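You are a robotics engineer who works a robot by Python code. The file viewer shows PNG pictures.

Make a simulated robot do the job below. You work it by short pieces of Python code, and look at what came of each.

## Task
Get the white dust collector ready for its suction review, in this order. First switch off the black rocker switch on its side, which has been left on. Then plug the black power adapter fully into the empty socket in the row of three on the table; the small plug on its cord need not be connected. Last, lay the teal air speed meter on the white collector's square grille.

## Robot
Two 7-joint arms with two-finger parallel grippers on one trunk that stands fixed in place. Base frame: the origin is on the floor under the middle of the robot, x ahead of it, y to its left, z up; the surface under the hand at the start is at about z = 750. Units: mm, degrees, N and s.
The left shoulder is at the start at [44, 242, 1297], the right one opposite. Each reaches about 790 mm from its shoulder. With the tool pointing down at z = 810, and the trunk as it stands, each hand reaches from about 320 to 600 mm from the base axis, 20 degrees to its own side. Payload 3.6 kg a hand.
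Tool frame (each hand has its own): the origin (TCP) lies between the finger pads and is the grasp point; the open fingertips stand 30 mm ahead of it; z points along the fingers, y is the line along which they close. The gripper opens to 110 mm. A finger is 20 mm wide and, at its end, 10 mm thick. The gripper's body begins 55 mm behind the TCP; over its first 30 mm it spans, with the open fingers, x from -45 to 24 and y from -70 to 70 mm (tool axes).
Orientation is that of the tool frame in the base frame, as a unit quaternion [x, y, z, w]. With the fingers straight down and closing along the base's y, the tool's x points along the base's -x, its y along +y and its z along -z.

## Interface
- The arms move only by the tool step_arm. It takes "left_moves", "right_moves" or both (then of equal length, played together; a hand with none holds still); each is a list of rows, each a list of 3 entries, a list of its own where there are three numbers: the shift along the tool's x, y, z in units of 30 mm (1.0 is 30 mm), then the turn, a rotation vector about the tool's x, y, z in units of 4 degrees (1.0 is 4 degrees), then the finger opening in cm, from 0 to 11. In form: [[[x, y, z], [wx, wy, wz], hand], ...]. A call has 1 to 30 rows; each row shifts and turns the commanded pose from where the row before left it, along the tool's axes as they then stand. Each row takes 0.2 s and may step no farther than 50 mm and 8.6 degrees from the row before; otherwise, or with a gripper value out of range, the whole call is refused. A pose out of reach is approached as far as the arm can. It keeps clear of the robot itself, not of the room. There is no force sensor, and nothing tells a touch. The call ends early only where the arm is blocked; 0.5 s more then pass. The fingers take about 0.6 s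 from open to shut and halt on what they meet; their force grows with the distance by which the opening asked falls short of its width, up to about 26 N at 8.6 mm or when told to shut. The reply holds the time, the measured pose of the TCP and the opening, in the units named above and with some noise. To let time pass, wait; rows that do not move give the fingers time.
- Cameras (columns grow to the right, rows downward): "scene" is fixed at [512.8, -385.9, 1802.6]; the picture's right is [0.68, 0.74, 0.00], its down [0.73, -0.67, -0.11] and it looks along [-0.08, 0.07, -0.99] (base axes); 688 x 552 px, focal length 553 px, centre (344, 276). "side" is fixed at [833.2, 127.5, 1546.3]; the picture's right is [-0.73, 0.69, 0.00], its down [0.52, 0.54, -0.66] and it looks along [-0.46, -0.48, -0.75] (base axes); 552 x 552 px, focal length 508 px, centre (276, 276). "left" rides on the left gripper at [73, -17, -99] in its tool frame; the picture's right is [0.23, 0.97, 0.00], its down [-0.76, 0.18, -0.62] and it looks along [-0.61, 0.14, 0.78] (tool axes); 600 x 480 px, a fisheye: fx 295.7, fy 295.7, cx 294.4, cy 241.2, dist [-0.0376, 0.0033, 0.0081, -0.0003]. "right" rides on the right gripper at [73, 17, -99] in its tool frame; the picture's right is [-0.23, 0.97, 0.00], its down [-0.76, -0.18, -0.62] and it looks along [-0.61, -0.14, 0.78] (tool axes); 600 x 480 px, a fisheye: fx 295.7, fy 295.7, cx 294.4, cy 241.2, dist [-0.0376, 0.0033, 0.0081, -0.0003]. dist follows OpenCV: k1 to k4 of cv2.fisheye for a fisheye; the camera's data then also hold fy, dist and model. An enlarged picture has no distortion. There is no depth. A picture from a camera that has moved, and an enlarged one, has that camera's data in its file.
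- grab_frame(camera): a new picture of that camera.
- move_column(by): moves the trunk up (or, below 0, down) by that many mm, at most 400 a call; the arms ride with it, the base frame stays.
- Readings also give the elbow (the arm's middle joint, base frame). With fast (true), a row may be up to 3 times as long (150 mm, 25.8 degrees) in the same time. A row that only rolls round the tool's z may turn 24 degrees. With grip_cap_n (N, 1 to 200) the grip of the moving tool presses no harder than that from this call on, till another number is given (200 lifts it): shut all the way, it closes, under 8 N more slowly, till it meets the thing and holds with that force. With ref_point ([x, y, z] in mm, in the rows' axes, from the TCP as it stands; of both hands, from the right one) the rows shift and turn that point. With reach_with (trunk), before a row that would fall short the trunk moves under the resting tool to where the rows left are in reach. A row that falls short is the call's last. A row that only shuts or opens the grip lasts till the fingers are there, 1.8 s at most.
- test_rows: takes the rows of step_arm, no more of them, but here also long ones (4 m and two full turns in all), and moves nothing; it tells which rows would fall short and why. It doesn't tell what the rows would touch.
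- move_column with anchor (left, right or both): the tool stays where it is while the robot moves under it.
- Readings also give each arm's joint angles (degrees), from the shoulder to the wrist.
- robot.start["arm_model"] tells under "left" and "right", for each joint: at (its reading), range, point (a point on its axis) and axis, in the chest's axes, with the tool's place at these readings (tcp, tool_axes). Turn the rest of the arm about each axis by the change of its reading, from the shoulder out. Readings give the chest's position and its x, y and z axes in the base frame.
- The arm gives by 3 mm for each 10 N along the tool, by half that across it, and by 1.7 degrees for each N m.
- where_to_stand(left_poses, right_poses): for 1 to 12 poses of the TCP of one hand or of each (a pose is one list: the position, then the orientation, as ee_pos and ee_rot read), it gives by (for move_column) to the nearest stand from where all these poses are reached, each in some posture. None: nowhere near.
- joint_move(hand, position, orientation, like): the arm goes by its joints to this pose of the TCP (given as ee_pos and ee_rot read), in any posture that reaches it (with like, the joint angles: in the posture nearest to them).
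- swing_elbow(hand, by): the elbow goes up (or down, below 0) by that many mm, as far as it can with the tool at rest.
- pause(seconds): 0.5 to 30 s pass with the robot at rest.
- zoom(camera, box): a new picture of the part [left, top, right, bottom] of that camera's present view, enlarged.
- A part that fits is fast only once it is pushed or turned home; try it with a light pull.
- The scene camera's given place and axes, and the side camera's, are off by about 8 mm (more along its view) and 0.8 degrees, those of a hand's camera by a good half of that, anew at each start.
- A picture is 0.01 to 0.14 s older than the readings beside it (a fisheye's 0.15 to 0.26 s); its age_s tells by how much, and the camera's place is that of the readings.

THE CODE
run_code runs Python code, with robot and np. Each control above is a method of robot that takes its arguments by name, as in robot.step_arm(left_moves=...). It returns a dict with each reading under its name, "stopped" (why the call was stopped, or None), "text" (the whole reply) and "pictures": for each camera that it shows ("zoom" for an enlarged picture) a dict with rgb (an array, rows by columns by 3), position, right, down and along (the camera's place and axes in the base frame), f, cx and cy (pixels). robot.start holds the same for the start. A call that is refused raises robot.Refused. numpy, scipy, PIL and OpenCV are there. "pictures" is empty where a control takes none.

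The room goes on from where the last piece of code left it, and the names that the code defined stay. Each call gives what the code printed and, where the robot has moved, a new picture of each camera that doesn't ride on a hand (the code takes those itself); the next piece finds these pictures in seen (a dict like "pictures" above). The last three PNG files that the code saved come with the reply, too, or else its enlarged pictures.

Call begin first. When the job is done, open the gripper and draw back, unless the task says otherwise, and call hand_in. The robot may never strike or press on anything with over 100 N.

Request:
begin()

```text
The code runs in /workdir/runs/start0.
t: 0.0
left_ee_pos: [284.5, -7.9, 1045.8]
left_ee_rot: [-0.001, 1.0, 0.0, 0.0]
left_finger_gap: 110.2
left_joint angles: [77.4, 11.2, -88.0, 119.7, 115.9, -119.4, 147.9]
left_elbow: [342.0, 276.0, 1209.4]
right_ee_pos: [331.4, -328.7, 1058.6]
right_ee_rot: [-0.001, 1.0, -0.001, -0.001]
right_finger_gap: 109.7
right_joint angles: [51.2, 75.1, -53.3, 130.7, 116.5, -113.5, 89.2]
right_elbow: [129.7, -538.1, 1240.6]
trunk travel left (down, up): [-412.0, 352.0]
chest position: [24.6, -0.3, 1298.1]
chest axes: [[0.9978, 0.0, -0.0666], [0.0, 1.0, 0.0002], [0.0666, -0.0002, 0.9978]]
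at 0 s; pictures: scene, side
```

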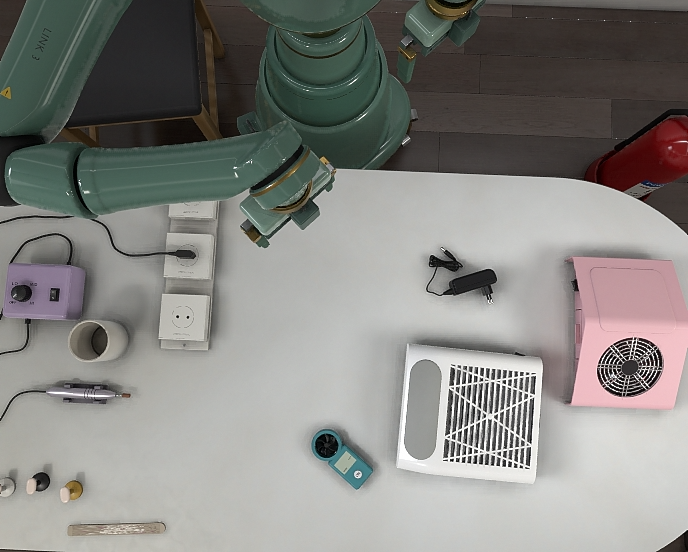

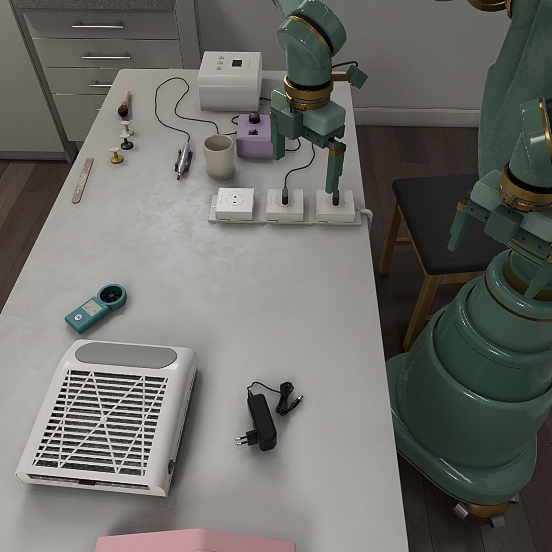

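```python
import json
from PIL import Image
s=robot.start
print(s.keys())
print(s['arm_model'])
for k,p in s['pictures'].items():
    print(k,{a:(b if a!='rgb' else b.shape) for a,b in p.items()})
def Z(cam,box,name=None):
    r=robot.zoom(camera=cam,box=box)
    p=r['pictures']['zoom']
    if name: Image.fromarray(p['rgb']).save(name)
    return p
z1=Z('scene',[390,230,570,410],'a.png')
z2=Z('side',[140,360,320,520],'b.png')
z3=Z('scene',[130,190,280,360],'c.png')
print({a:(b if a!='rgb' else b.shape) for a,b in z1.items()})
```

```text
dict_keys(['stopped', 'text', 't', 'left_ee_pos', 'left_ee_rot', 'left_finger_gap', 'left_joint angles', 'left_elbow', 'right_ee_pos', 'right_ee_rot', 'right_finger_gap', 'right_joint angles', 'right_elbow', 'trunk travel left (down, up)', 'chest position', 'chest axes', 'pictures', 'arm_model'])
{'left': {'at': [77.44, 11.23, -88.0, 119.7, 115.95, -119.43, 147.91], 'range': [[-66.0, 170.0], [-23.0, 147.0], [-147.0, 147.0], [2.0, 144.0], [-164.0, 164.0], [-164.0, 164.0], [-172.0, 172.0]], 'point': [[19.5, 173.9, 0.2], [19.5, 241.9, 0.2], [109.1, 260.2, -19.7], [324.0, 274.1, -66.5], [323.2, 177.5, -62.9], [263.9, -8.2, -43.6], [267.6, -8.2, -98.5]], 'axis': [[0.0, -1.0, 0.0002], [0.2172, 0.0002, 0.9761], [-0.9575, -0.1947, 0.213], [-0.2104, -0.0344, -0.977], [0.3028, 0.9479, -0.0986], [-0.4926, 0.7337, 0.4681], [-0.0668, 0.0003, 0.9978]], 'slides': [False, False, False, False, False, False, False], 'tcp': [276.6, -8.2, -233.2], 'tool_axes': [[-0.9978, -0.0002, -0.0668], [-0.0001, 1.0, -0.0003], [0.0668, -0.0003, -0.9978]]}, 'right': {'at': [51.17, 75.15, -53.33, 130.74, 116.48, -113.53, 89.2], 'range': [[-66.0, 170.0], [-23.0, 147.0], [-147.0, 147.0], [2.0, 144.0], [-164.0, 164.0], [-164.0, 164.0], [-172.0, 172.0]], 'point': [[19.5, -173.4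, 0.3], [19.5, -241.5, 0.3], [38.2, -332.0, -14.7], [110.3, -537.1, -50.4], [189.7, -482.0, -46.1], [309.3, -328.0, -28.7], [313.0, -328.0, -83.5]], 'axis': [[0.0, -1.0, 0.0002], [-0.6267, -0.0001, -0.7792], [0.1998, -0.9666, -0.1605], [0.0529, -0.1529, 0.9868], [0.611, 0.7866, 0.0892], [0.8974, -0.0112, -0.4411], [0.0669, -0.0015, -0.9978]], 'slides': [False, False, False, False, False, False, False], 'tcp': [322.1, -328.2, -218.2], 'tool_axes': [[-0.9978, -0.0018, -0.0669], [-0.0017, 1.0, -0.0016], [0.0669, -0.0015, -0.9978]]}}
scene {'position': array([ 512.8, -385.9, 1802.6]), 'right': array([0.6773, 0.7357, 0.    ]), 'down': array([ 0.7315, -0.6733, -0.1075]), 'along': array([-0.0791,  0.0728, -0.9942]), 'f': 553.0, 'cx': 344.0, 'cy': 276.0, 'age_s': 0.11, 'rgb': (552, 688, 3)}
right {'position': array([ 257.9, -311.2, 1155.6]), 'right': array([ 0.2264,  0.9741, -0.0021]), 'down': array([ 0.7611, -0.1756,  0.6244]), 'along': array([ 0.6078, -0.143 , -0.7811]), 'f': 295.7, 'cx': 294.4, 'cy': 241.2, 'fy': 295.7, 'dist': array([-0.0376,  0.0033,  0.0081, -0.0003]), 'model': 'fisheye', 'age_s': 0.181, 'rgb': (480, 600, 3)}
left {'position': array([ 214.2,  -26.5, 1145. ]), 'right': array([-0.2283,  0.9736,  0.0012]), 'down': array([0.7612, 0.1778, 0.6237]), 'along': array([ 0.607 ,  0.1432, -0.7817]), 'f': 295.7, 'cx': 294.4, 'cy': 241.2, 'fy': 295.7, 'dist': array([-0.0376,  0.0033,  0.0081, -0.0003]), 'model': 'fisheye', 'age_s': 0.224, 'rgb': (480, 600, 3)}
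side {'position': array([ 833.2,  127.5, 1546.3]), 'right': array([-0.7258,  0.6879,  0.    ]), 'down': array([ 0.5152,  0.5436, -0.6626]), 'along': array([-0.4558, -0.4809, -0.749 ]), 'f': 507.8, 'cx': 276.0, 'cy': 276.0, 'age_s': 0.079, 'rgb': (552, 552, 3)}
{'position': array([ 512.8, -385.9, 1802.6]), 'right': array([0.6773, 0.7357, 0.    ]), 'down': array([ 0.7315, -0.6733, -0.1075]), 'along': array([-0.0791,  0.0728, -0.9942]), 'f': 1695.9, 'cx': -73.1, 'cy': 141.1, 'age_s': 0.11, 'rgb': (552, 688, 3)}
at 0 s; pictures: a.png, b.png, c.png
```

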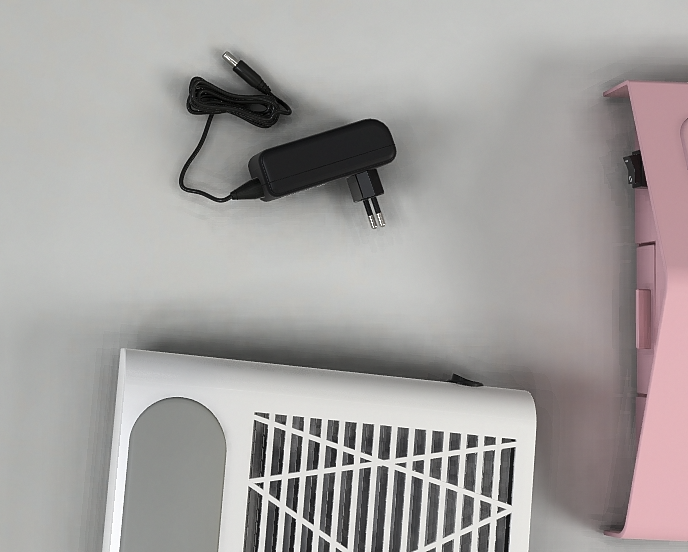

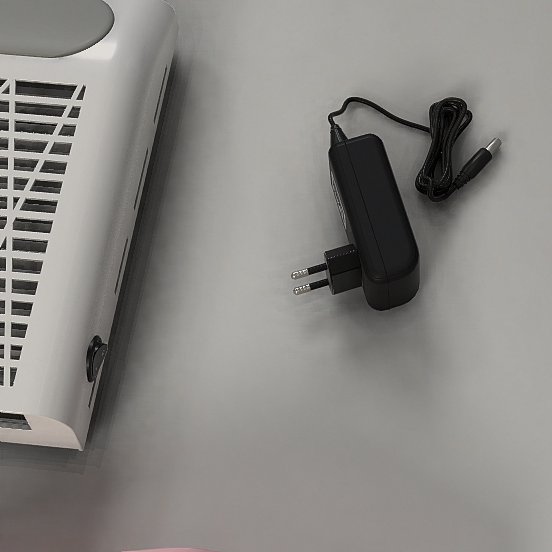

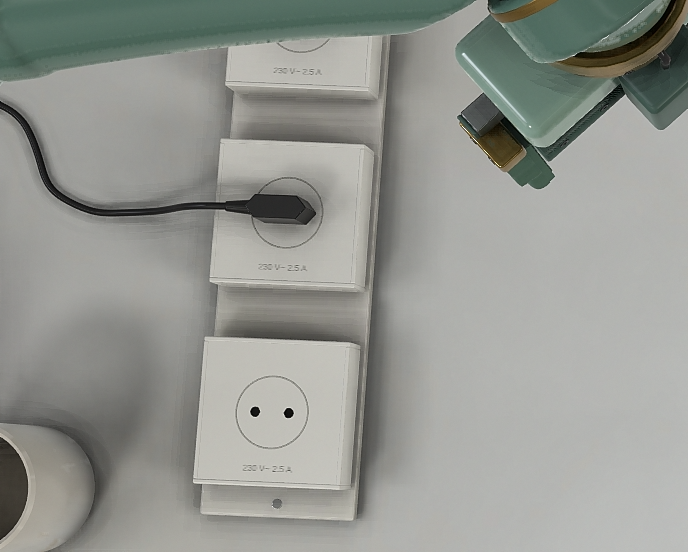

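```python
import cv2
from scipy.spatial.transform import Rotation as Rot
np.set_printoptions(precision=2,suppress=True,linewidth=160)
def ray(p,uv):
    u,v=uv
    if p.get('model')=='fisheye':
        K=np.array([[p['f'],0,p['cx']],[0,p['fy'],p['cy']],[0,0,1]])
        x,y=cv2.fisheye.undistortPoints(np.array([[[u,v]]],float),K,np.array(p['dist'],float))[0,0]
    else:
        x=(u-p['cx'])/p['f'];y=(v-p['cy'])/p['f']
    d=x*p['right']+y*p['down']+p['along']
    return np.array(p['position'],float),d/np.linalg.norm(d)
def onz(p,uv,z):
    o,d=ray(p,uv);return o+d*(z-o[2])/d[2]
def tri(*obs):
    A=np.zeros((3,3));b=np.zeros(3);rs=[]
    for p,uv in obs:
        o,d=ray(p,uv);M=np.eye(3)-np.outer(d,d);A+=M;b+=M@o;rs.append((o,M))
    x=np.linalg.solve(A,b)
    return x,[round(float(np.linalg.norm(M@(x-o))),1) for o,M in rs]
def proj(p,X):
    d=np.array(X,float)-p['position'];c=np.array([d@p['right'],d@p['down'],d@p['along']])
    if p.get('model')=='fisheye':
        r=np.hypot(c[0],c[1]);th=np.arctan2(r,c[2]);k=p['dist']
        td=th*(1+k[0]*th**2+k[1]*th**4+k[2]*th**6+k[3]*th**8)
        return np.array([p['cx']+p['f']*td*c[0]/r,p['cy']+p['fy']*td*c[1]/r])
    return np.array([p['cx']+p['f']*c[0]/c[2],p['cy']+p['f']*c[1]/c[2]])
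S0=s['pictures']['scene'];D0=s['pictures']['side']
print('pin tip',tri((z1,(378,226)),(z2,(294,283))))
print('switch',tri((z1,(465,380)),(z2,(98,358))))
print('cord exit',tri((z1,(233,194)),(z2,(333,122))))
print('smallplug',tri((z1,(227,54)),(z2,(497,141))))
print('socket',tri((S0,(183,317)),(D0,(234,200))))
print('meter fan',tri((S0,(326,444)),(D0,(112,294))))
print('grille c',tri((S0,(490,417)),(D0,(103,422))))
z4=Z('side',[150,440,210,500],'a.png')
z5=Z('scene',[480,325,560,385],'b.png')
z6=Z('side',[200,160,300,260],'c.png')
```

```text
pin tip (array([ 653.02, -149.86,  794.17]), [1.6, 1.6])
switch (array([ 748.46, -179.09,  812.03]), [1.4, 1.4])
cord exit (array([ 580.81, -201.32,  799.22]), [2.0, 2.0])
smallplug (array([ 517.21, -140.67,  778.59]), [1.4, 1.4])
socket (array([ 293.31, -576.92,  806.23]), [1.5, 1.5])
meter fan (array([ 633.4 , -539.97,  791.23]), [1.5, 1.5])
grille c (array([ 785.97, -296.05,  832.91]), [1.6, 1.6])
at 0 s; pictures: a.png, b.png, c.png
```

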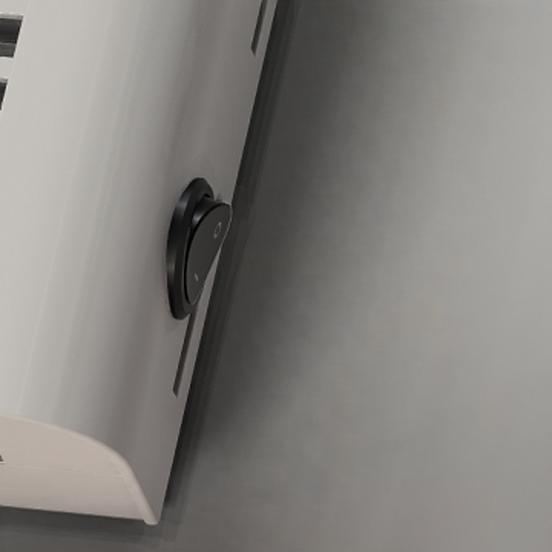

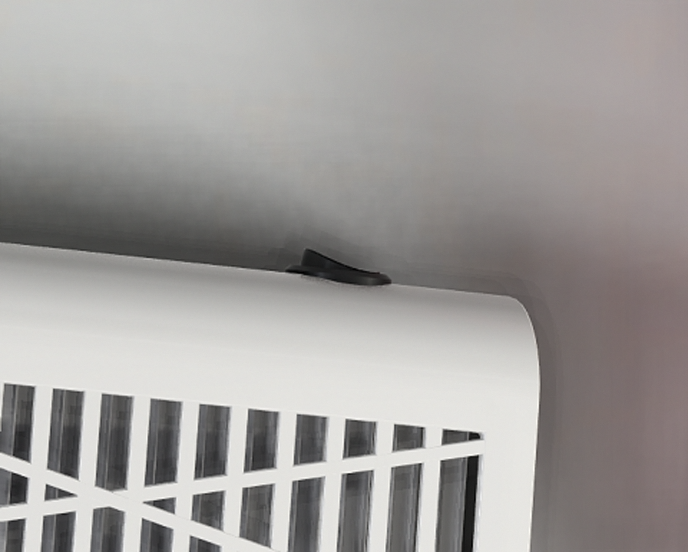

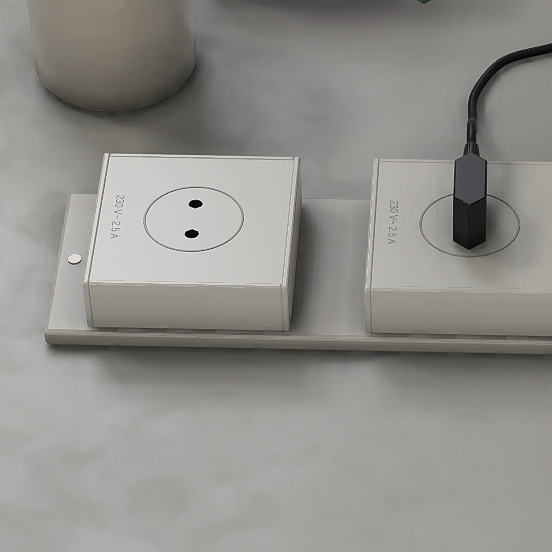

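```python
def G(cam,name=None):
    r=robot.grab_frame(camera=cam);p=r['pictures'][cam]
    if name: Image.fromarray(p['rgb']).save(name)
    return p
L0=G('left','a.png');R0=G('right','b.png')
def frame(z,y=None,x=None):
    z=np.array(z,float);z/=np.linalg.norm(z)
    if y is not None:
        y=np.array(y,float);y-=z*(y@z);y/=np.linalg.norm(y);x=np.cross(y,z)
    else:
        x=np.array(x,float);x-=z*(x@z);x/=np.linalg.norm(x);y=np.cross(z,x)
    return Rot.from_matrix(np.c_[x,y,z])
def pose(p,R): return [float(a) for a in p]+[float(a) for a in R.as_quat()]
n=np.array([0.665,-0.747,0])
for tilt in (0,30,45,60):
    t=np.radians(tilt);z=n*np.sin(t)+np.array([0,0,-np.cos(t)])
    for sg in (1,-1):
        R=frame(z,x=sg*(n*np.cos(t)+np.array([0,0,np.sin(t)])))
        P=np.array([745,-180,805])-30*z
        for h in('left','right'):
            r=robot.where_to_stand(**{h+'_poses':[pose(P,R)]})
            print(tilt,sg,h,r['text'][:200])
```

```text
0 1 left by: None
0 1 right by: -400.0
0 -1 left by: None
0 -1 right by: -400.0
30 1 left by: None
30 1 right by: -400.0
30 -1 left by: None
30 -1 right by: -400.0
45 1 left by: -400.0
45 1 right by: -400.0
45 -1 left by: -400.0
45 -1 right by: -400.0
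60 1 left by: -400.0
60 1 right by: -400.0
60 -1 left by: -400.0
60 -1 right by: -400.0
at 0 s; pictures: scene, side, a.png, b.png
```

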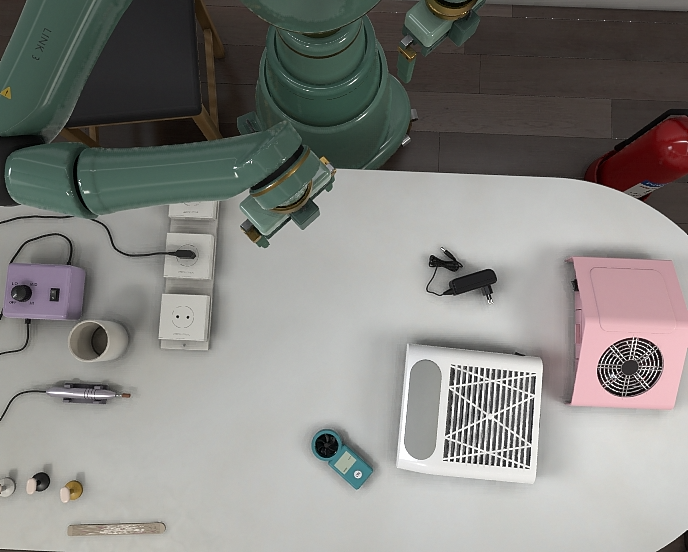

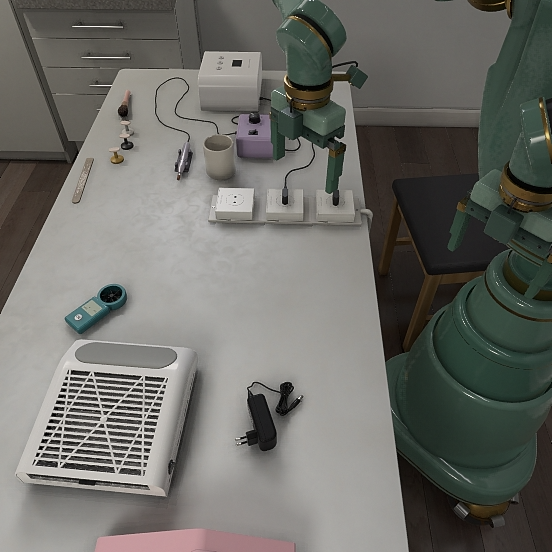

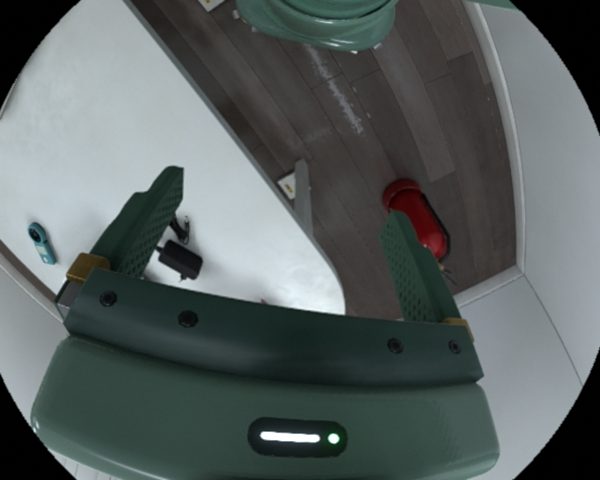

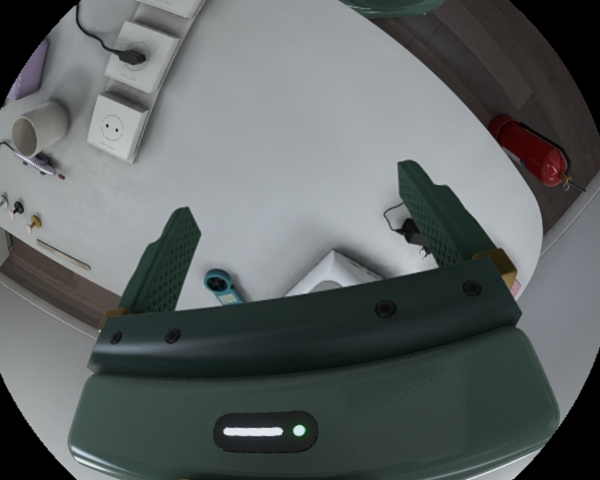

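```python
ST={}
def upd(r):
    for k,v in r.items():
        if k not in('pictures','text'): ST[k]=v
    if r.get('stopped'): print('STOPPED',r['stopped'])
    return r
upd(s)
print('edge',onz(S0,(340,169),765),onz(S0,(580,180),765))
r=upd(robot.move_column(by=-200,anchor='both'));print(r['text'])
```

```text
edge [ 272.39 -175.1   765.  ] [601.04 149.79 765.  ]
t: 0.8
left_ee_pos: [286.0, -9.9, 1047.0]
left_ee_rot: [-0.001, 1.0, 0.0, 0.0]
left_finger_gap: 110.2
left_joint angles: [78.5, 11.1, -87.8, 120.1, 117.0, -119.5, 148.4]
left_elbow: [347.9, 275.9, 1211.3]
left hand out of reach, approached as far as the arm can: row 1
right_ee_pos: [332.3, -329.1, 1058.5]
right_ee_rot: [-0.001, 1.0, 0.0, -0.001]
right_finger_gap: 109.7
right_joint angles: [52.3, 75.5, -53.3, 131.1, 117.8, -114.2, 89.7]
right_elbow: [132.9, -538.2, 1237.2]
trunk travel left (down, up): [-407.0, 356.0]
chest position: [26.6, -1.3, 1293.1]
chest axes: [[0.9975, 0.0, -0.07], [0.0, 1.0, 0.0002], [0.07, -0.0002, 0.9975]]
at 1 s; pictures: scene, side
```

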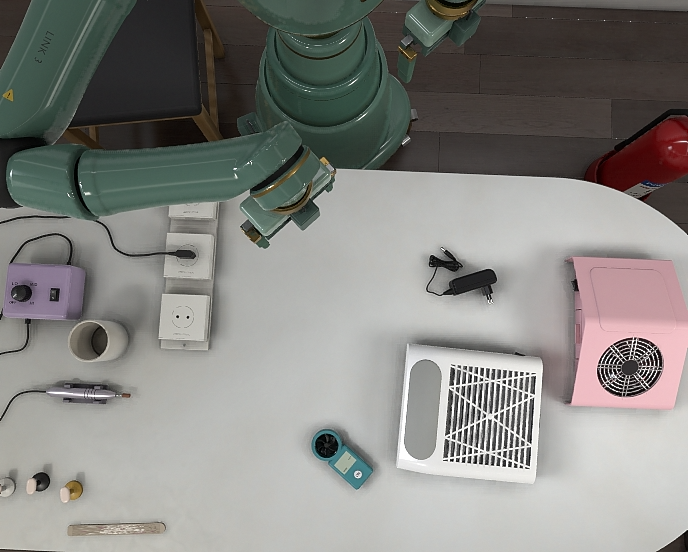

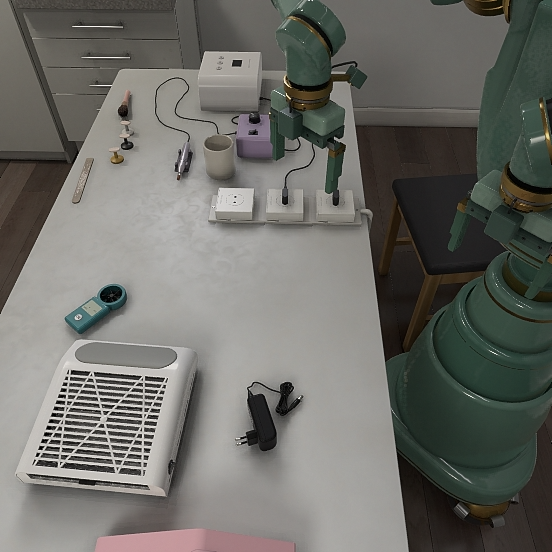

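```python
from scipy.optimize import least_squares
AM=s['arm_model']
def chest():
    return np.array(ST['chest position'],float),np.array(ST['chest axes'],float).T
def fk(h,q,ch=None,pts=False):
    m=AM[h];Rm=np.eye(3);t=np.zeros(3);P=[]
    for i in range(7):
        a=np.array(m['axis'][i]);a=a/np.linalg.norm(a);p=np.array(m['point'][i])
        P.append(Rm@p+t)
        Ri=Rot.from_rotvec(a*np.radians(q[i]-m['at'][i])).as_matrix()
        t=t+Rm@(p-Ri@p);Rm=Rm@Ri
    c,C=ch if ch is not None else chest()
    pos=c+C@(Rm@np.array(m['tcp'])+t);Rt=C@Rm@np.array(m['tool_axes']).T
    if pts: return pos,Rot.from_matrix(Rt),np.array([c+C@p for p in P])
    return pos,Rot.from_matrix(Rt)
def cur(h): return np.array(ST[h+'_ee_pos'],float),Rot.from_quat(ST[h+'_ee_rot'])
for h in('left','right'):
    p,R,P=fk(h,ST[h+'_joint angles'],pts=True);print(p,R.as_quat(),cur(h)[0]);print(P)
GAP={'left':11.0,'right':11.0}
def rows_between(p0,R0,p1,R1,g,step=30,ang=7,n=None):
    rv=(R0.inv()*R1).as_rotvec();d=p1-p0
    if n is None: n=max(1,int(np.ceil(max(np.linalg.norm(d)/step,np.degrees(np.linalg.norm(rv))/ang))))
    rows=[]
    for i in range(n):
        Ri=R0*Rot.from_rotvec(rv*i/n)
        rows.append([[float(a) for a in Ri.inv().apply(d/n)/30],[float(a) for a in np.degrees(rv/n)/4],float(g)])
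    return rows
def test(h,p1,R1,start=None):
    p0,R0=cur(h)
    rows=rows_between(p0,R0,np.array(p1,float),R1,GAP[h],step=45,ang=8.4)
    if len(rows)>30: rows=rows_between(p0,R0,np.array(p1,float),R1,GAP[h],n=30)
    return robot.test_rows(**{h+'_moves':rows})['text']
Rd=frame([0,0,-1],y=[0,1,0])
print(test('left',[450,100,1000],Rd))
print(test('left',[450,100,1100],Rd))
print(test('right',[450,-330,1050],Rd))
print(test('right',[550,-250,950],Rd))
```

```text
[ 285.65   -9.47 1047.22] [ 0.  1.  0. -0.] [ 286.    -9.9 1047. ]
[[  46.07  172.6  1291.97]
 [  46.06  240.6  1291.98]
 [ 134.56  258.7  1267.49]
 [ 346.8   272.11 1209.77]
 [ 345.41  175.54 1213.94]
 [ 285.69   -9.56 1237.23]
 [ 285.7    -9.54 1182.21]]
[ 332.41 -329.6  1059.32] [-0.  1. -0. -0.] [ 332.3 -329.1 1058.5]
[[  46.07 -174.7  1292.  ]
 [  46.07 -242.8  1291.99]
 [  63.58 -333.44 1276.41]
 [ 132.86 -539.01 1237.94]
 [ 212.28 -483.79 1238.18]
 [ 332.35 -329.57 1249.24]
 [ 332.36 -329.52 1194.32]]
every row is in reach
every row is in reach
every row is in reach
every row is in reach
at 1 s; pictures: scene, side
```

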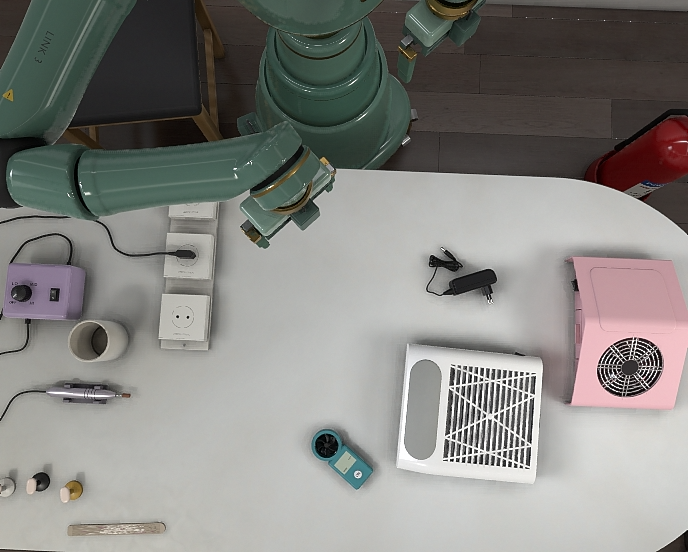

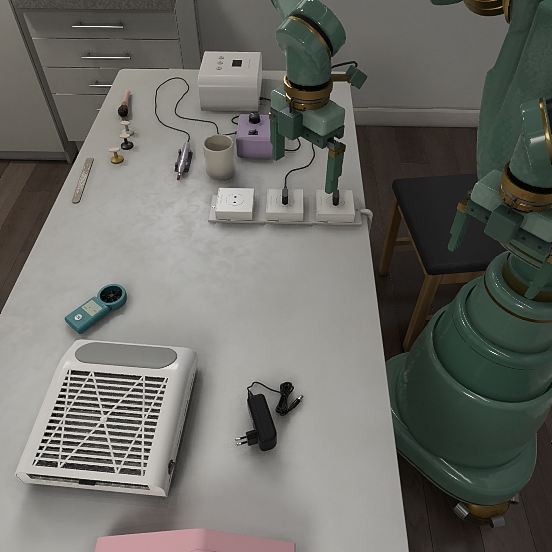

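```python
def short(r,hs=('left','right')):
    for l in r['text'].split('\n'):
        if any(w in l for w in('reach','block','short','stopp','back')): print('!!',l)
    for h in hs: print(h,np.array(ST[h+'_ee_pos']),np.array(ST[h+'_ee_rot']).tolist(),'gap',ST[h+'_finger_gap'],'q',ST[h+'_joint angles'],'elb',ST[h+'_elbow'])
def run(h,rows,quiet=False,**kw):
    for i in range(0,len(rows),30):
        r=upd(robot.step_arm(**{h+'_moves':rows[i:i+30]},**kw))
        if r.get('stopped') or 'out of reach' in r['text']: 
            print(r['text']);break
    if not quiet: short(r,(h,))
    return r
def go(h,p1,R1=None,g=None,step=30,ang=7,quiet=False,**kw):
    p0,R0=cur(h)
    if R1 is None: R1=R0
    if g is not None: GAP[h]=g
    return run(h,rows_between(p0,R0,np.array(p1,float),R1,GAP[h],step,ang),quiet,**kw)
def rel(h,d,step=10,quiet=False,**kw):
    p0,R0=cur(h)
    return run(h,rows_between(p0,R0,p0+np.array(d,float),R0,GAP[h],step),quiet,**kw)
def grip(h,g,n=1,**kw):
    GAP[h]=g
    return run(h,[[[0,0,0],[0,0,0],float(g)]]*n,**kw)
def down(yaw,tilt=0):
    # fingers down, camera looking toward heading yaw; tilt>0 swings the fingers toward that heading
    return Rot.from_euler('z',yaw,degrees=True)*Rot.from_euler('y',-tilt,degrees=True)*Rd
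go('left',[480,60,1020],down(-35,15))
go('right',[480,-380,1020],down(0,10))
r=upd(robot.move_column(by=-200,anchor='both'));print(r['text'])
```

```text
left [ 479.7   63.7 1019.1] [0.3, 0.945, -0.038, 0.124] gap 110.2 q [62.0, 23.3, -65.3, 99.8, 90.8, -111.5, 66.6] elb [306.7, 338.6, 1142.3]
right [ 479.1 -379.6 1020.1] [-0.001, 0.996, 0.0, 0.087] gap 109.7 q [51.4, 60.7, -49.2, 99.5, 99.1, -104.6, 63.5] elb [182.9, -501.0, 1188.8]
t: 8.5
left_ee_pos: [478.6, 62.5, 1020.9]
left_ee_rot: [0.299, 0.945, -0.038, 0.125]
left_finger_gap: 110.2
left_joint angles: [102.0, 26.0, -65.9, 112.8, 131.4, -128.6, 95.2]
left_elbow: [398.3, 353.6, 1091.7]
right_ee_pos: [479.0, -379.9, 1019.8]
right_ee_rot: [0.0, 0.996, 0.001, 0.089]
right_finger_gap: 109.7
right_joint angles: [90.2, 70.5, -50.6, 112.0, 142.0, -138.8, 91.8]
right_elbow: [234.4, -527.0, 1077.3]
trunk travel left (down, up): [-207.0, 556.0]
chest position: [87.7, -0.4, 1094.6]
chest axes: [[0.9702, 0.0, -0.2423], [0.0, 1.0, 0.0001], [0.2423, -0.0001, 0.9702]]
at 9 s; pictures: scene, side
```

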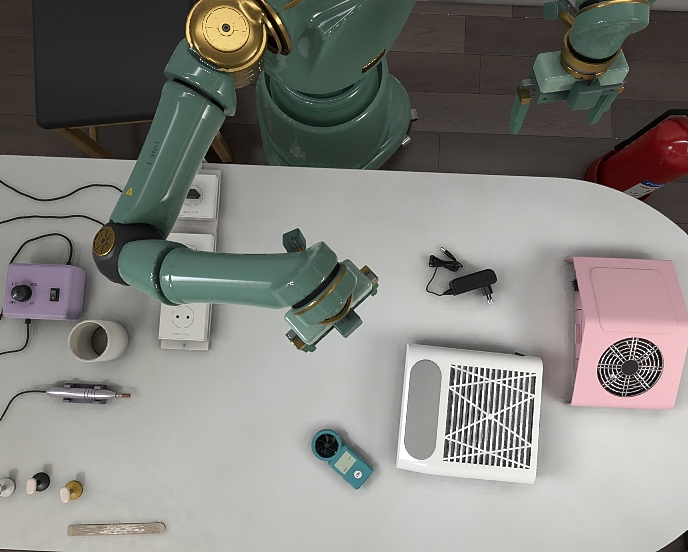

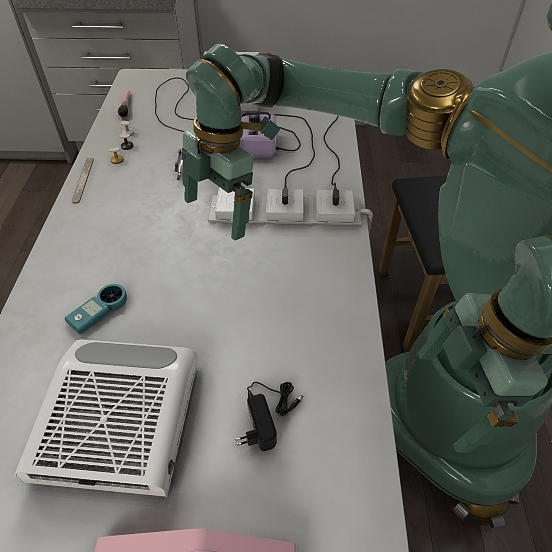

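```python
L1=G('left','a.png');R1=G('right','b.png')
for nm,X in dict(pin=[653,-150,794],sw=[748,-179,812],sock=[293,-577,806],fan=[633,-540,791]).items():
    print(nm,proj(L1,X),proj(R1,X))
```

```text
pin [220.5  212.05] [466.76 173.2 ]
sw [234.05 256.62] [446.69 228.51]
sock [-16.06 163.09] [62.9   7.28]
fan [ 90.65 246.14] [204.1  209.83]
at 9 s; pictures: a.png, b.png
```

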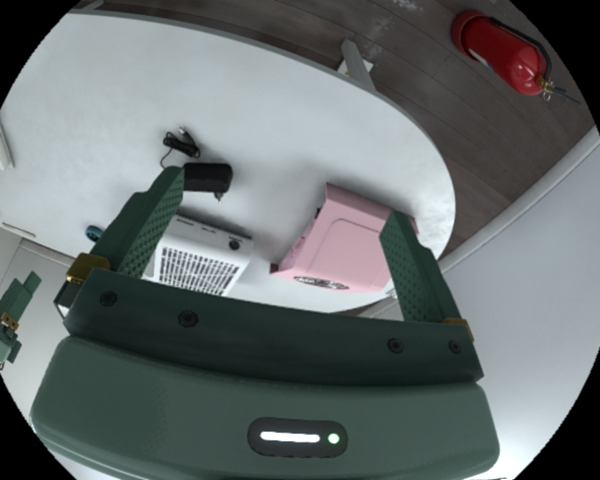

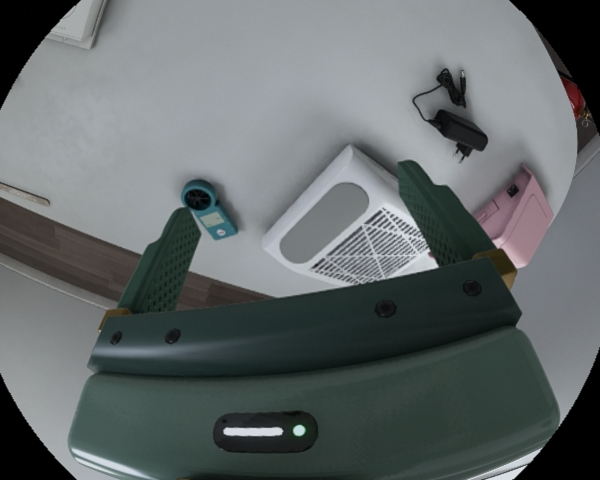

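```python
from PIL import ImageDraw
def tag(p,cam,r):
    p['cam']=cam
    if cam in('left','right'):
        if cam+'_ee_pos' in r: upd(r)
        p['tool']=cur(cam)
    return p
def G(cam,name=None):
    r=robot.grab_frame(camera=cam);p=tag(r['pictures'][cam],cam,r)
    if name: Image.fromarray(p['rgb']).save(name)
    return p
def Z(cam,box,name=None):
    r=robot.zoom(camera=cam,box=[int(round(b)) for b in box])
    p=tag(r['pictures']['zoom'],cam,r);p['keys']=list(r.keys())
    if name: Image.fromarray(p['rgb']).save(name)
    return p
def mosaic(ps,name,cols=2):
    ims=[p['rgb'] if isinstance(p,dict) else p for p in ps]
    H=max(i.shape[0] for i in ims);W=max(i.shape[1] for i in ims)
    rows=(len(ims)+cols-1)//cols
    M=np.zeros((rows*H,cols*W,3),np.uint8)
    for k,i in enumerate(ims): M[k//cols*H:k//cols*H+i.shape[0],k%cols*W:k%cols*W+i.shape[1]]=i
    Image.fromarray(M).save(name)
a=Z('left',[140,110,290,260],'a.png');b=Z('right',[360,50,510,200],'b.png');c=Z('right',[150,160,250,250],'c.png')
for p in(a,b,c):print({k:v for k,v in p.items() if k not in('rgb','tool')},p['rgb'].shape)
```

```text
{'position': array([ 392. ,  103.2, 1095.3]), 'right': array([ 0.38,  0.92, -0.06]), 'down': array([ 0.57, -0.18,  0.8 ]), 'along': array([ 0.73, -0.34, -0.6 ]), 'f': 963.0, 'cx': 614.1, 'cy': 526.5, 'age_s': 0.214, 'cam': 'left', 'keys': ['stopped', 'text', '3.26 times; it has an f, cx and cy of its own', 'pictures']} (600, 600, 3)
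{'position': array([ 388.6, -362.2, 1103.3]), 'right': array([0.22, 0.97, 0.04]), 'down': array([ 0.64, -0.18,  0.75]), 'along': array([ 0.74, -0.14, -0.66]), 'f': 637.8, 'cx': -145.3, 'cy': 675.7, 'age_s': 0.17, 'cam': 'right', 'keys': ['stopped', 'text', '2.16 times; it has an f, cx and cy of its own', 'pictures']} (600, 600, 3)
{'position': array([ 388.6, -362.2, 1103.3]), 'right': array([0.22, 0.97, 0.04]), 'down': array([ 0.64, -0.18,  0.75]), 'along': array([ 0.74, -0.14, -0.66]), 'f': 1488.0, 'cx': 825.1, 'cy': 507.3, 'age_s': 0.17, 'cam': 'right', 'keys': ['stopped', 'text', '5.03 times; it has an f, cx and cy of its own', 'pictures']} (600, 600, 3)
at 9 s; pictures: a.png, b.png, c.png
```

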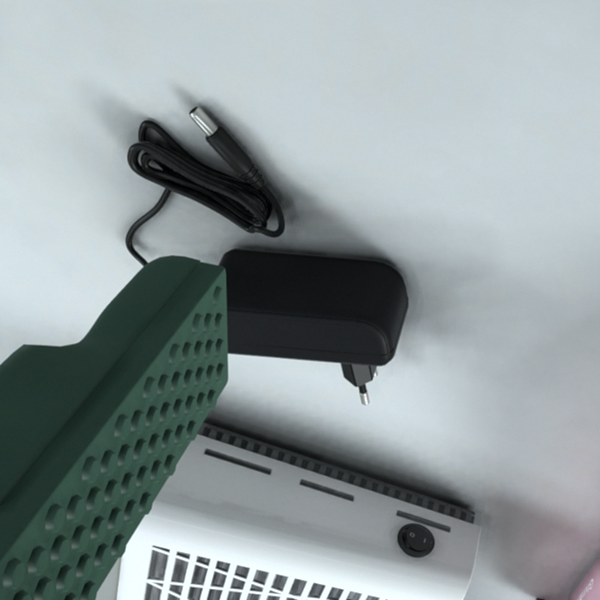

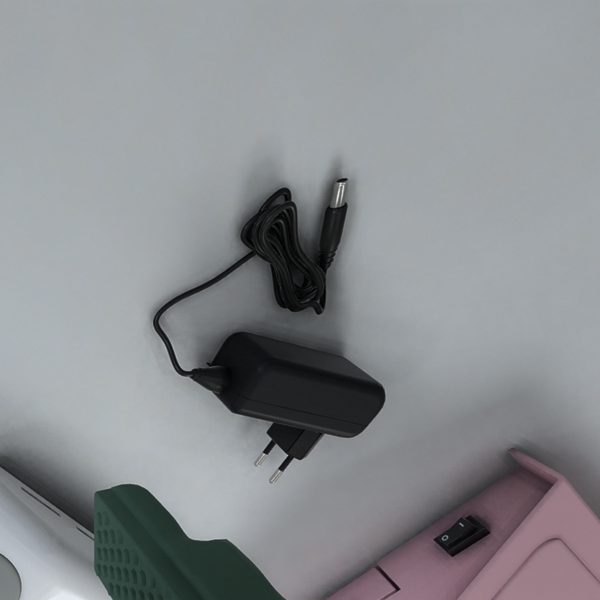

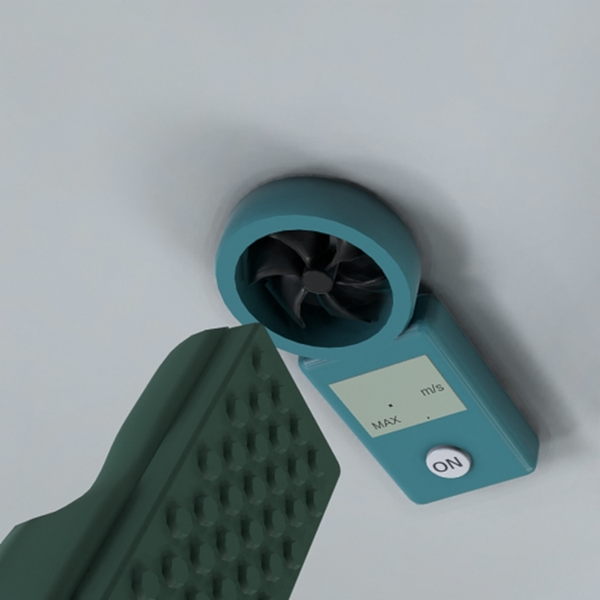

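```python
CAL={c:np.zeros(6) for c in('scene','side','left','right')}
def cp(p,cal=None):
    """picture with corrected camera pose"""
    c=(cal or CAL)[p['cam']];q=dict(p)
    if 'tool' in p:
        Rt=p['tool'][1];dt=Rt.apply(c[:3]);dR=Rot.from_rotvec(Rt.apply(np.radians(c[3:])))
    else: dt=c[:3];dR=Rot.from_rotvec(np.radians(c[3:]))
    q['position']=p['position']+dt
    for k in('right','down','along'): q[k]=dR.apply(p[k])
    return q
def projN(p,X):
    d=np.array(X,float)-p['position'];x=d@p['right'];y=d@p['down'];z=d@p['along']
    if p.get('model')=='fisheye':
        r=np.hypot(x,y);th=np.arctan2(r,z);k=p['dist']
        td=th*(1+k[0]*th**2+k[1]*th**4+k[2]*th**6+k[3]*th**8)
        return np.stack([p['cx']+p['f']*td*x/r,p['cy']+p['fy']*td*y/r],-1)
    return np.stack([p['cx']+p['f']*x/z,p['cy']+p['f']*y/z],-1)
def look(cam,X,half,name=None,base=None):
    b=cp(base or G(cam));X=np.array(X,float)
    uv=proj(b,X);dist=np.linalg.norm(X-b['position']);h=max(half/dist*b['f'],20)
    H,W=b['rgb'].shape[:2]
    if not(0<uv[0]<W and 0<uv[1]<H): return None
    return Z(cam,[max(0,uv[0]-h),max(0,uv[1]-h),min(W,uv[0]+h),min(H,uv[1]+h)],name)
def ortho(p,X,half,res=0.2,ex=(1,0,0),ey=(0,-1,0)):
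    n=int(round(half/res));g=np.arange(-n,n+1)*res
    P=np.array(X,float)+g[None,:,None]*np.array(ex,float)+g[:,None,None]*np.array(ey,float)
    uv=projN(cp(p),P).astype(np.float32)
    return cv2.remap(p['rgb'],uv[...,0],uv[...,1],cv2.INTER_CUBIC)
S0['cam']='scene';D0['cam']='side'
LM={}
LM['btn']=tri((S0,(358,475)),(D0,(79,318)))[0]
LM['grille']=tri((S0,(490,417)),(D0,(103,422)))[0]
LM['sock']=tri((S0,(183,317)),(D0,(234,200)))[0]
LM['file']=onz(S0,(160,527),772)
LM['pad']=onz(S0,(425,366),830)
bs={c:G(c) for c in('scene','side')}
REF={};V={}
for k,X in LM.items():
    V[k]=[look(c,X,70,base=bs[c]) for c in('scene','side')]
mosaic([ortho(p,LM[k],35) for i in(0,1) for k in LM for p in [V[k][i]]],'a.png',5)
```

```text
at 9 s; pictures: a.png
```

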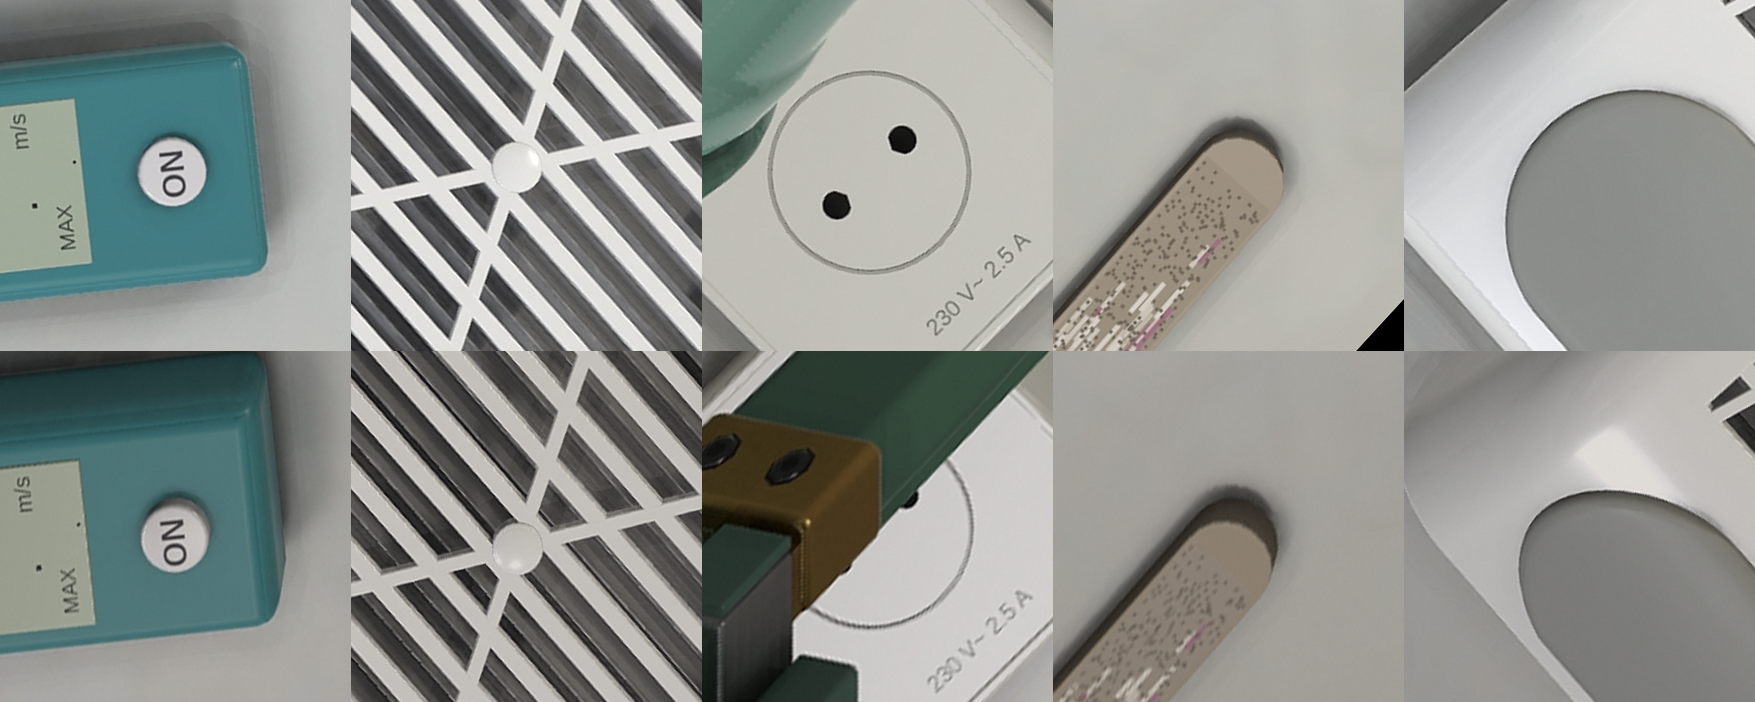

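```python
for p,c in((z1,'scene'),(z3,'scene'),(z5,'scene'),(z2,'side'),(z4,'side'),(z6,'side')): p['cam']=c
V['sock']=[z3,z6]
del V['pad'],LM['pad']
def shift(k,px,py): LM[k]=LM[k]+np.array([(px-175)*0.2,-(py-175)*0.2,0])
shift('btn',172,172);shift('grille',516-351,167);shift('sock',869-702,172);shift('file',1215-1053,200)
LM['disp']=LM['btn']+np.array([-30,-3,-2]);V['disp']=list(V['btn'])
LM['pink']=onz(S0,(630,367),880)
V['pink']=[look('scene',LM['pink'],70,base=bs['scene'])]
LM['screw']=tri((z3,(277,503)),(z6,(74,259)))[0];V['screw']=[z3,z6]
print(LM)
def gather(cam,keys):
    b=G(cam);out=[]
    for k in keys:
        if k=='disp' and 'btn' in keys or k=='screw' and 'sock' in keys: continue
        p=look(cam,LM[k],75,base=b)
        if p is not None:
            V[k].append(p);out.append(k)
            if k=='btn':V['disp'].append(p)
            if k=='sock':V['screw'].append(p)
    print(cam,out);return b
keys=['btn','grille','sock','file','pink','disp','screw']
B=[]
B.append(gather('right',keys))
for P,R in(([450,-500,980],down(-30,15)),([400,-520,930],down(-70,10))):
    print(test('right',P,R))
```

```text
{'btn': array([ 709.12, -532.98,  790.47]), 'grille': array([ 783.97, -294.45,  832.91]), 'sock': array([ 291.71, -576.32,  806.23]), 'file': array([ 537.43, -862.82,  772.  ]), 'disp': array([ 679.12, -535.98,  788.47]), 'pink': array([869.81, -73.63, 880.  ]), 'screw': array([ 327.91, -612.06,  784.23])}
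right ['btn', 'grille', 'sock', 'file', 'pink']
every row is in reach
every row is in reach
at 9 s; pictures: scene, side, 059_zoom.png, 060_zoom.png, 061_zoom.png
```

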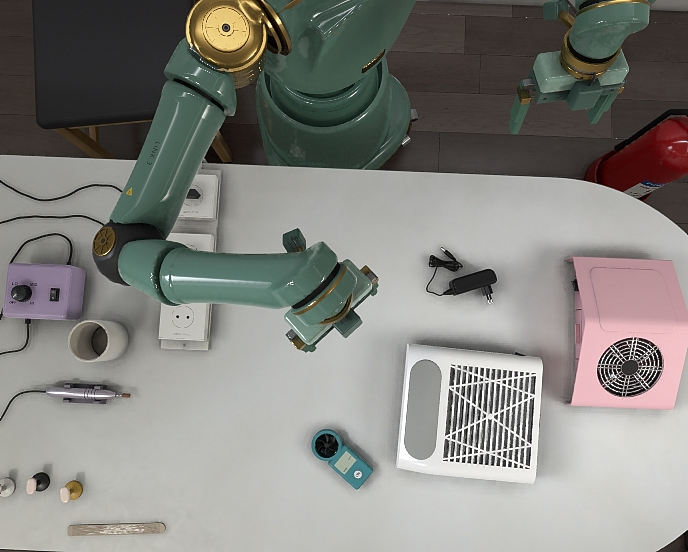

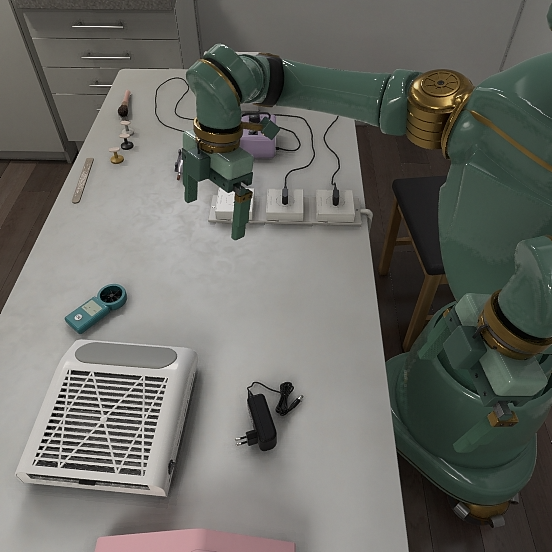

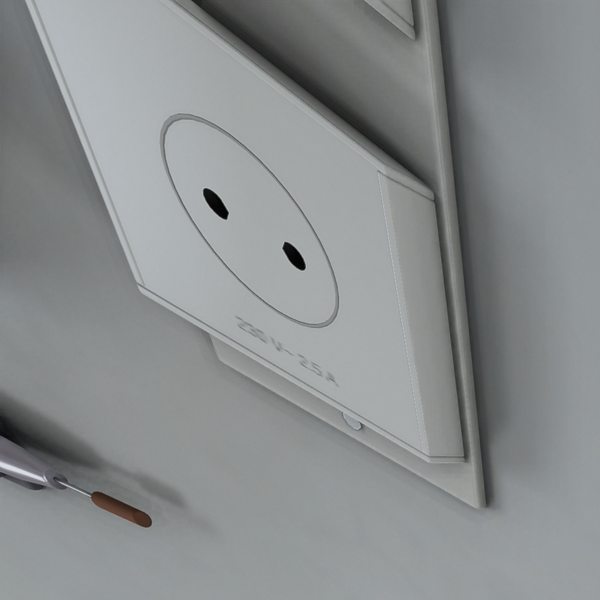

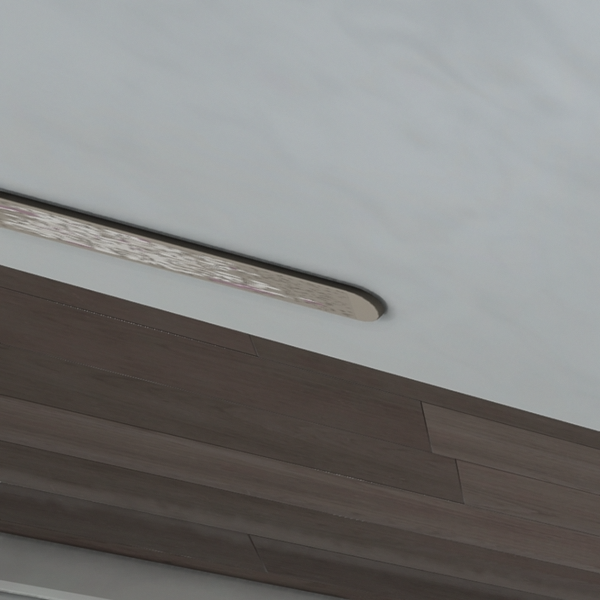

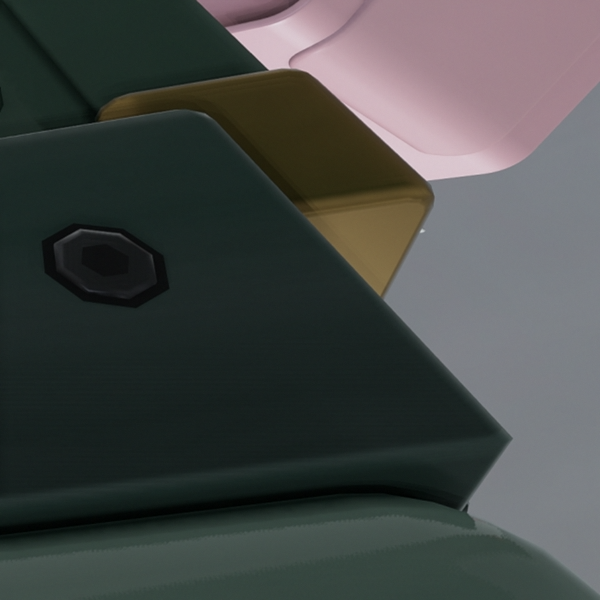

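```python
keys=['btn','grille','sock','file','disp','screw']
B=[B[0]]
for P,R in(([450,-500,980],down(-30,15)),([370,-520,940],down(-80,5)),([600,-430,950],down(-10,20)),([640,-300,960],down(30,20))):
    t=test('right',P,R)
    if 'every row' not in t: print(t);continue
    go('right',P,R);robot.pause(seconds=0.5)
    B.append(gather('right',keys))
mosaic(B[1:],'a.png')
```

```text
right [ 449.7 -500.8  980.3] [0.255, 0.958, -0.036, 0.124] gap 109.7 q [76.7, 89.6, -48.4, 111.1, 121.6, -115.5, 88.5] elb [138.2, -554.6, 1094.6]
right ['btn', 'grille', 'sock', 'file']
right [ 372.3 -518.4  939.9] [0.645, 0.763, -0.026, 0.034] gap 109.7 q [67.8, 102.2, -52.1, 115.3, 127.4, -108.4, 130.7] elb [82.9, -550.2, 1131.1]
right ['btn', 'sock', 'file']
right [ 598.4 -429.4  949.3] [0.082, 0.981, -0.015, 0.173] gap 109.7 q [77.0, 58.9, -43.6, 90.6, 104.0, -116.9, 69.3] elb [271.3, -499.1, 1027.0]
right ['btn', 'grille', 'file']
right [ 640.7 -301.2  960.7] [-0.255, 0.952, 0.045, 0.165] gap 109.7 q [82.7, 42.2, -44.5, 82.9, 109.7, -120.2, 40.2] elb [342.3, -434.2, 1021.2]
right ['btn', 'grille']
at 18 s; pictures: scene, side, a.png
```

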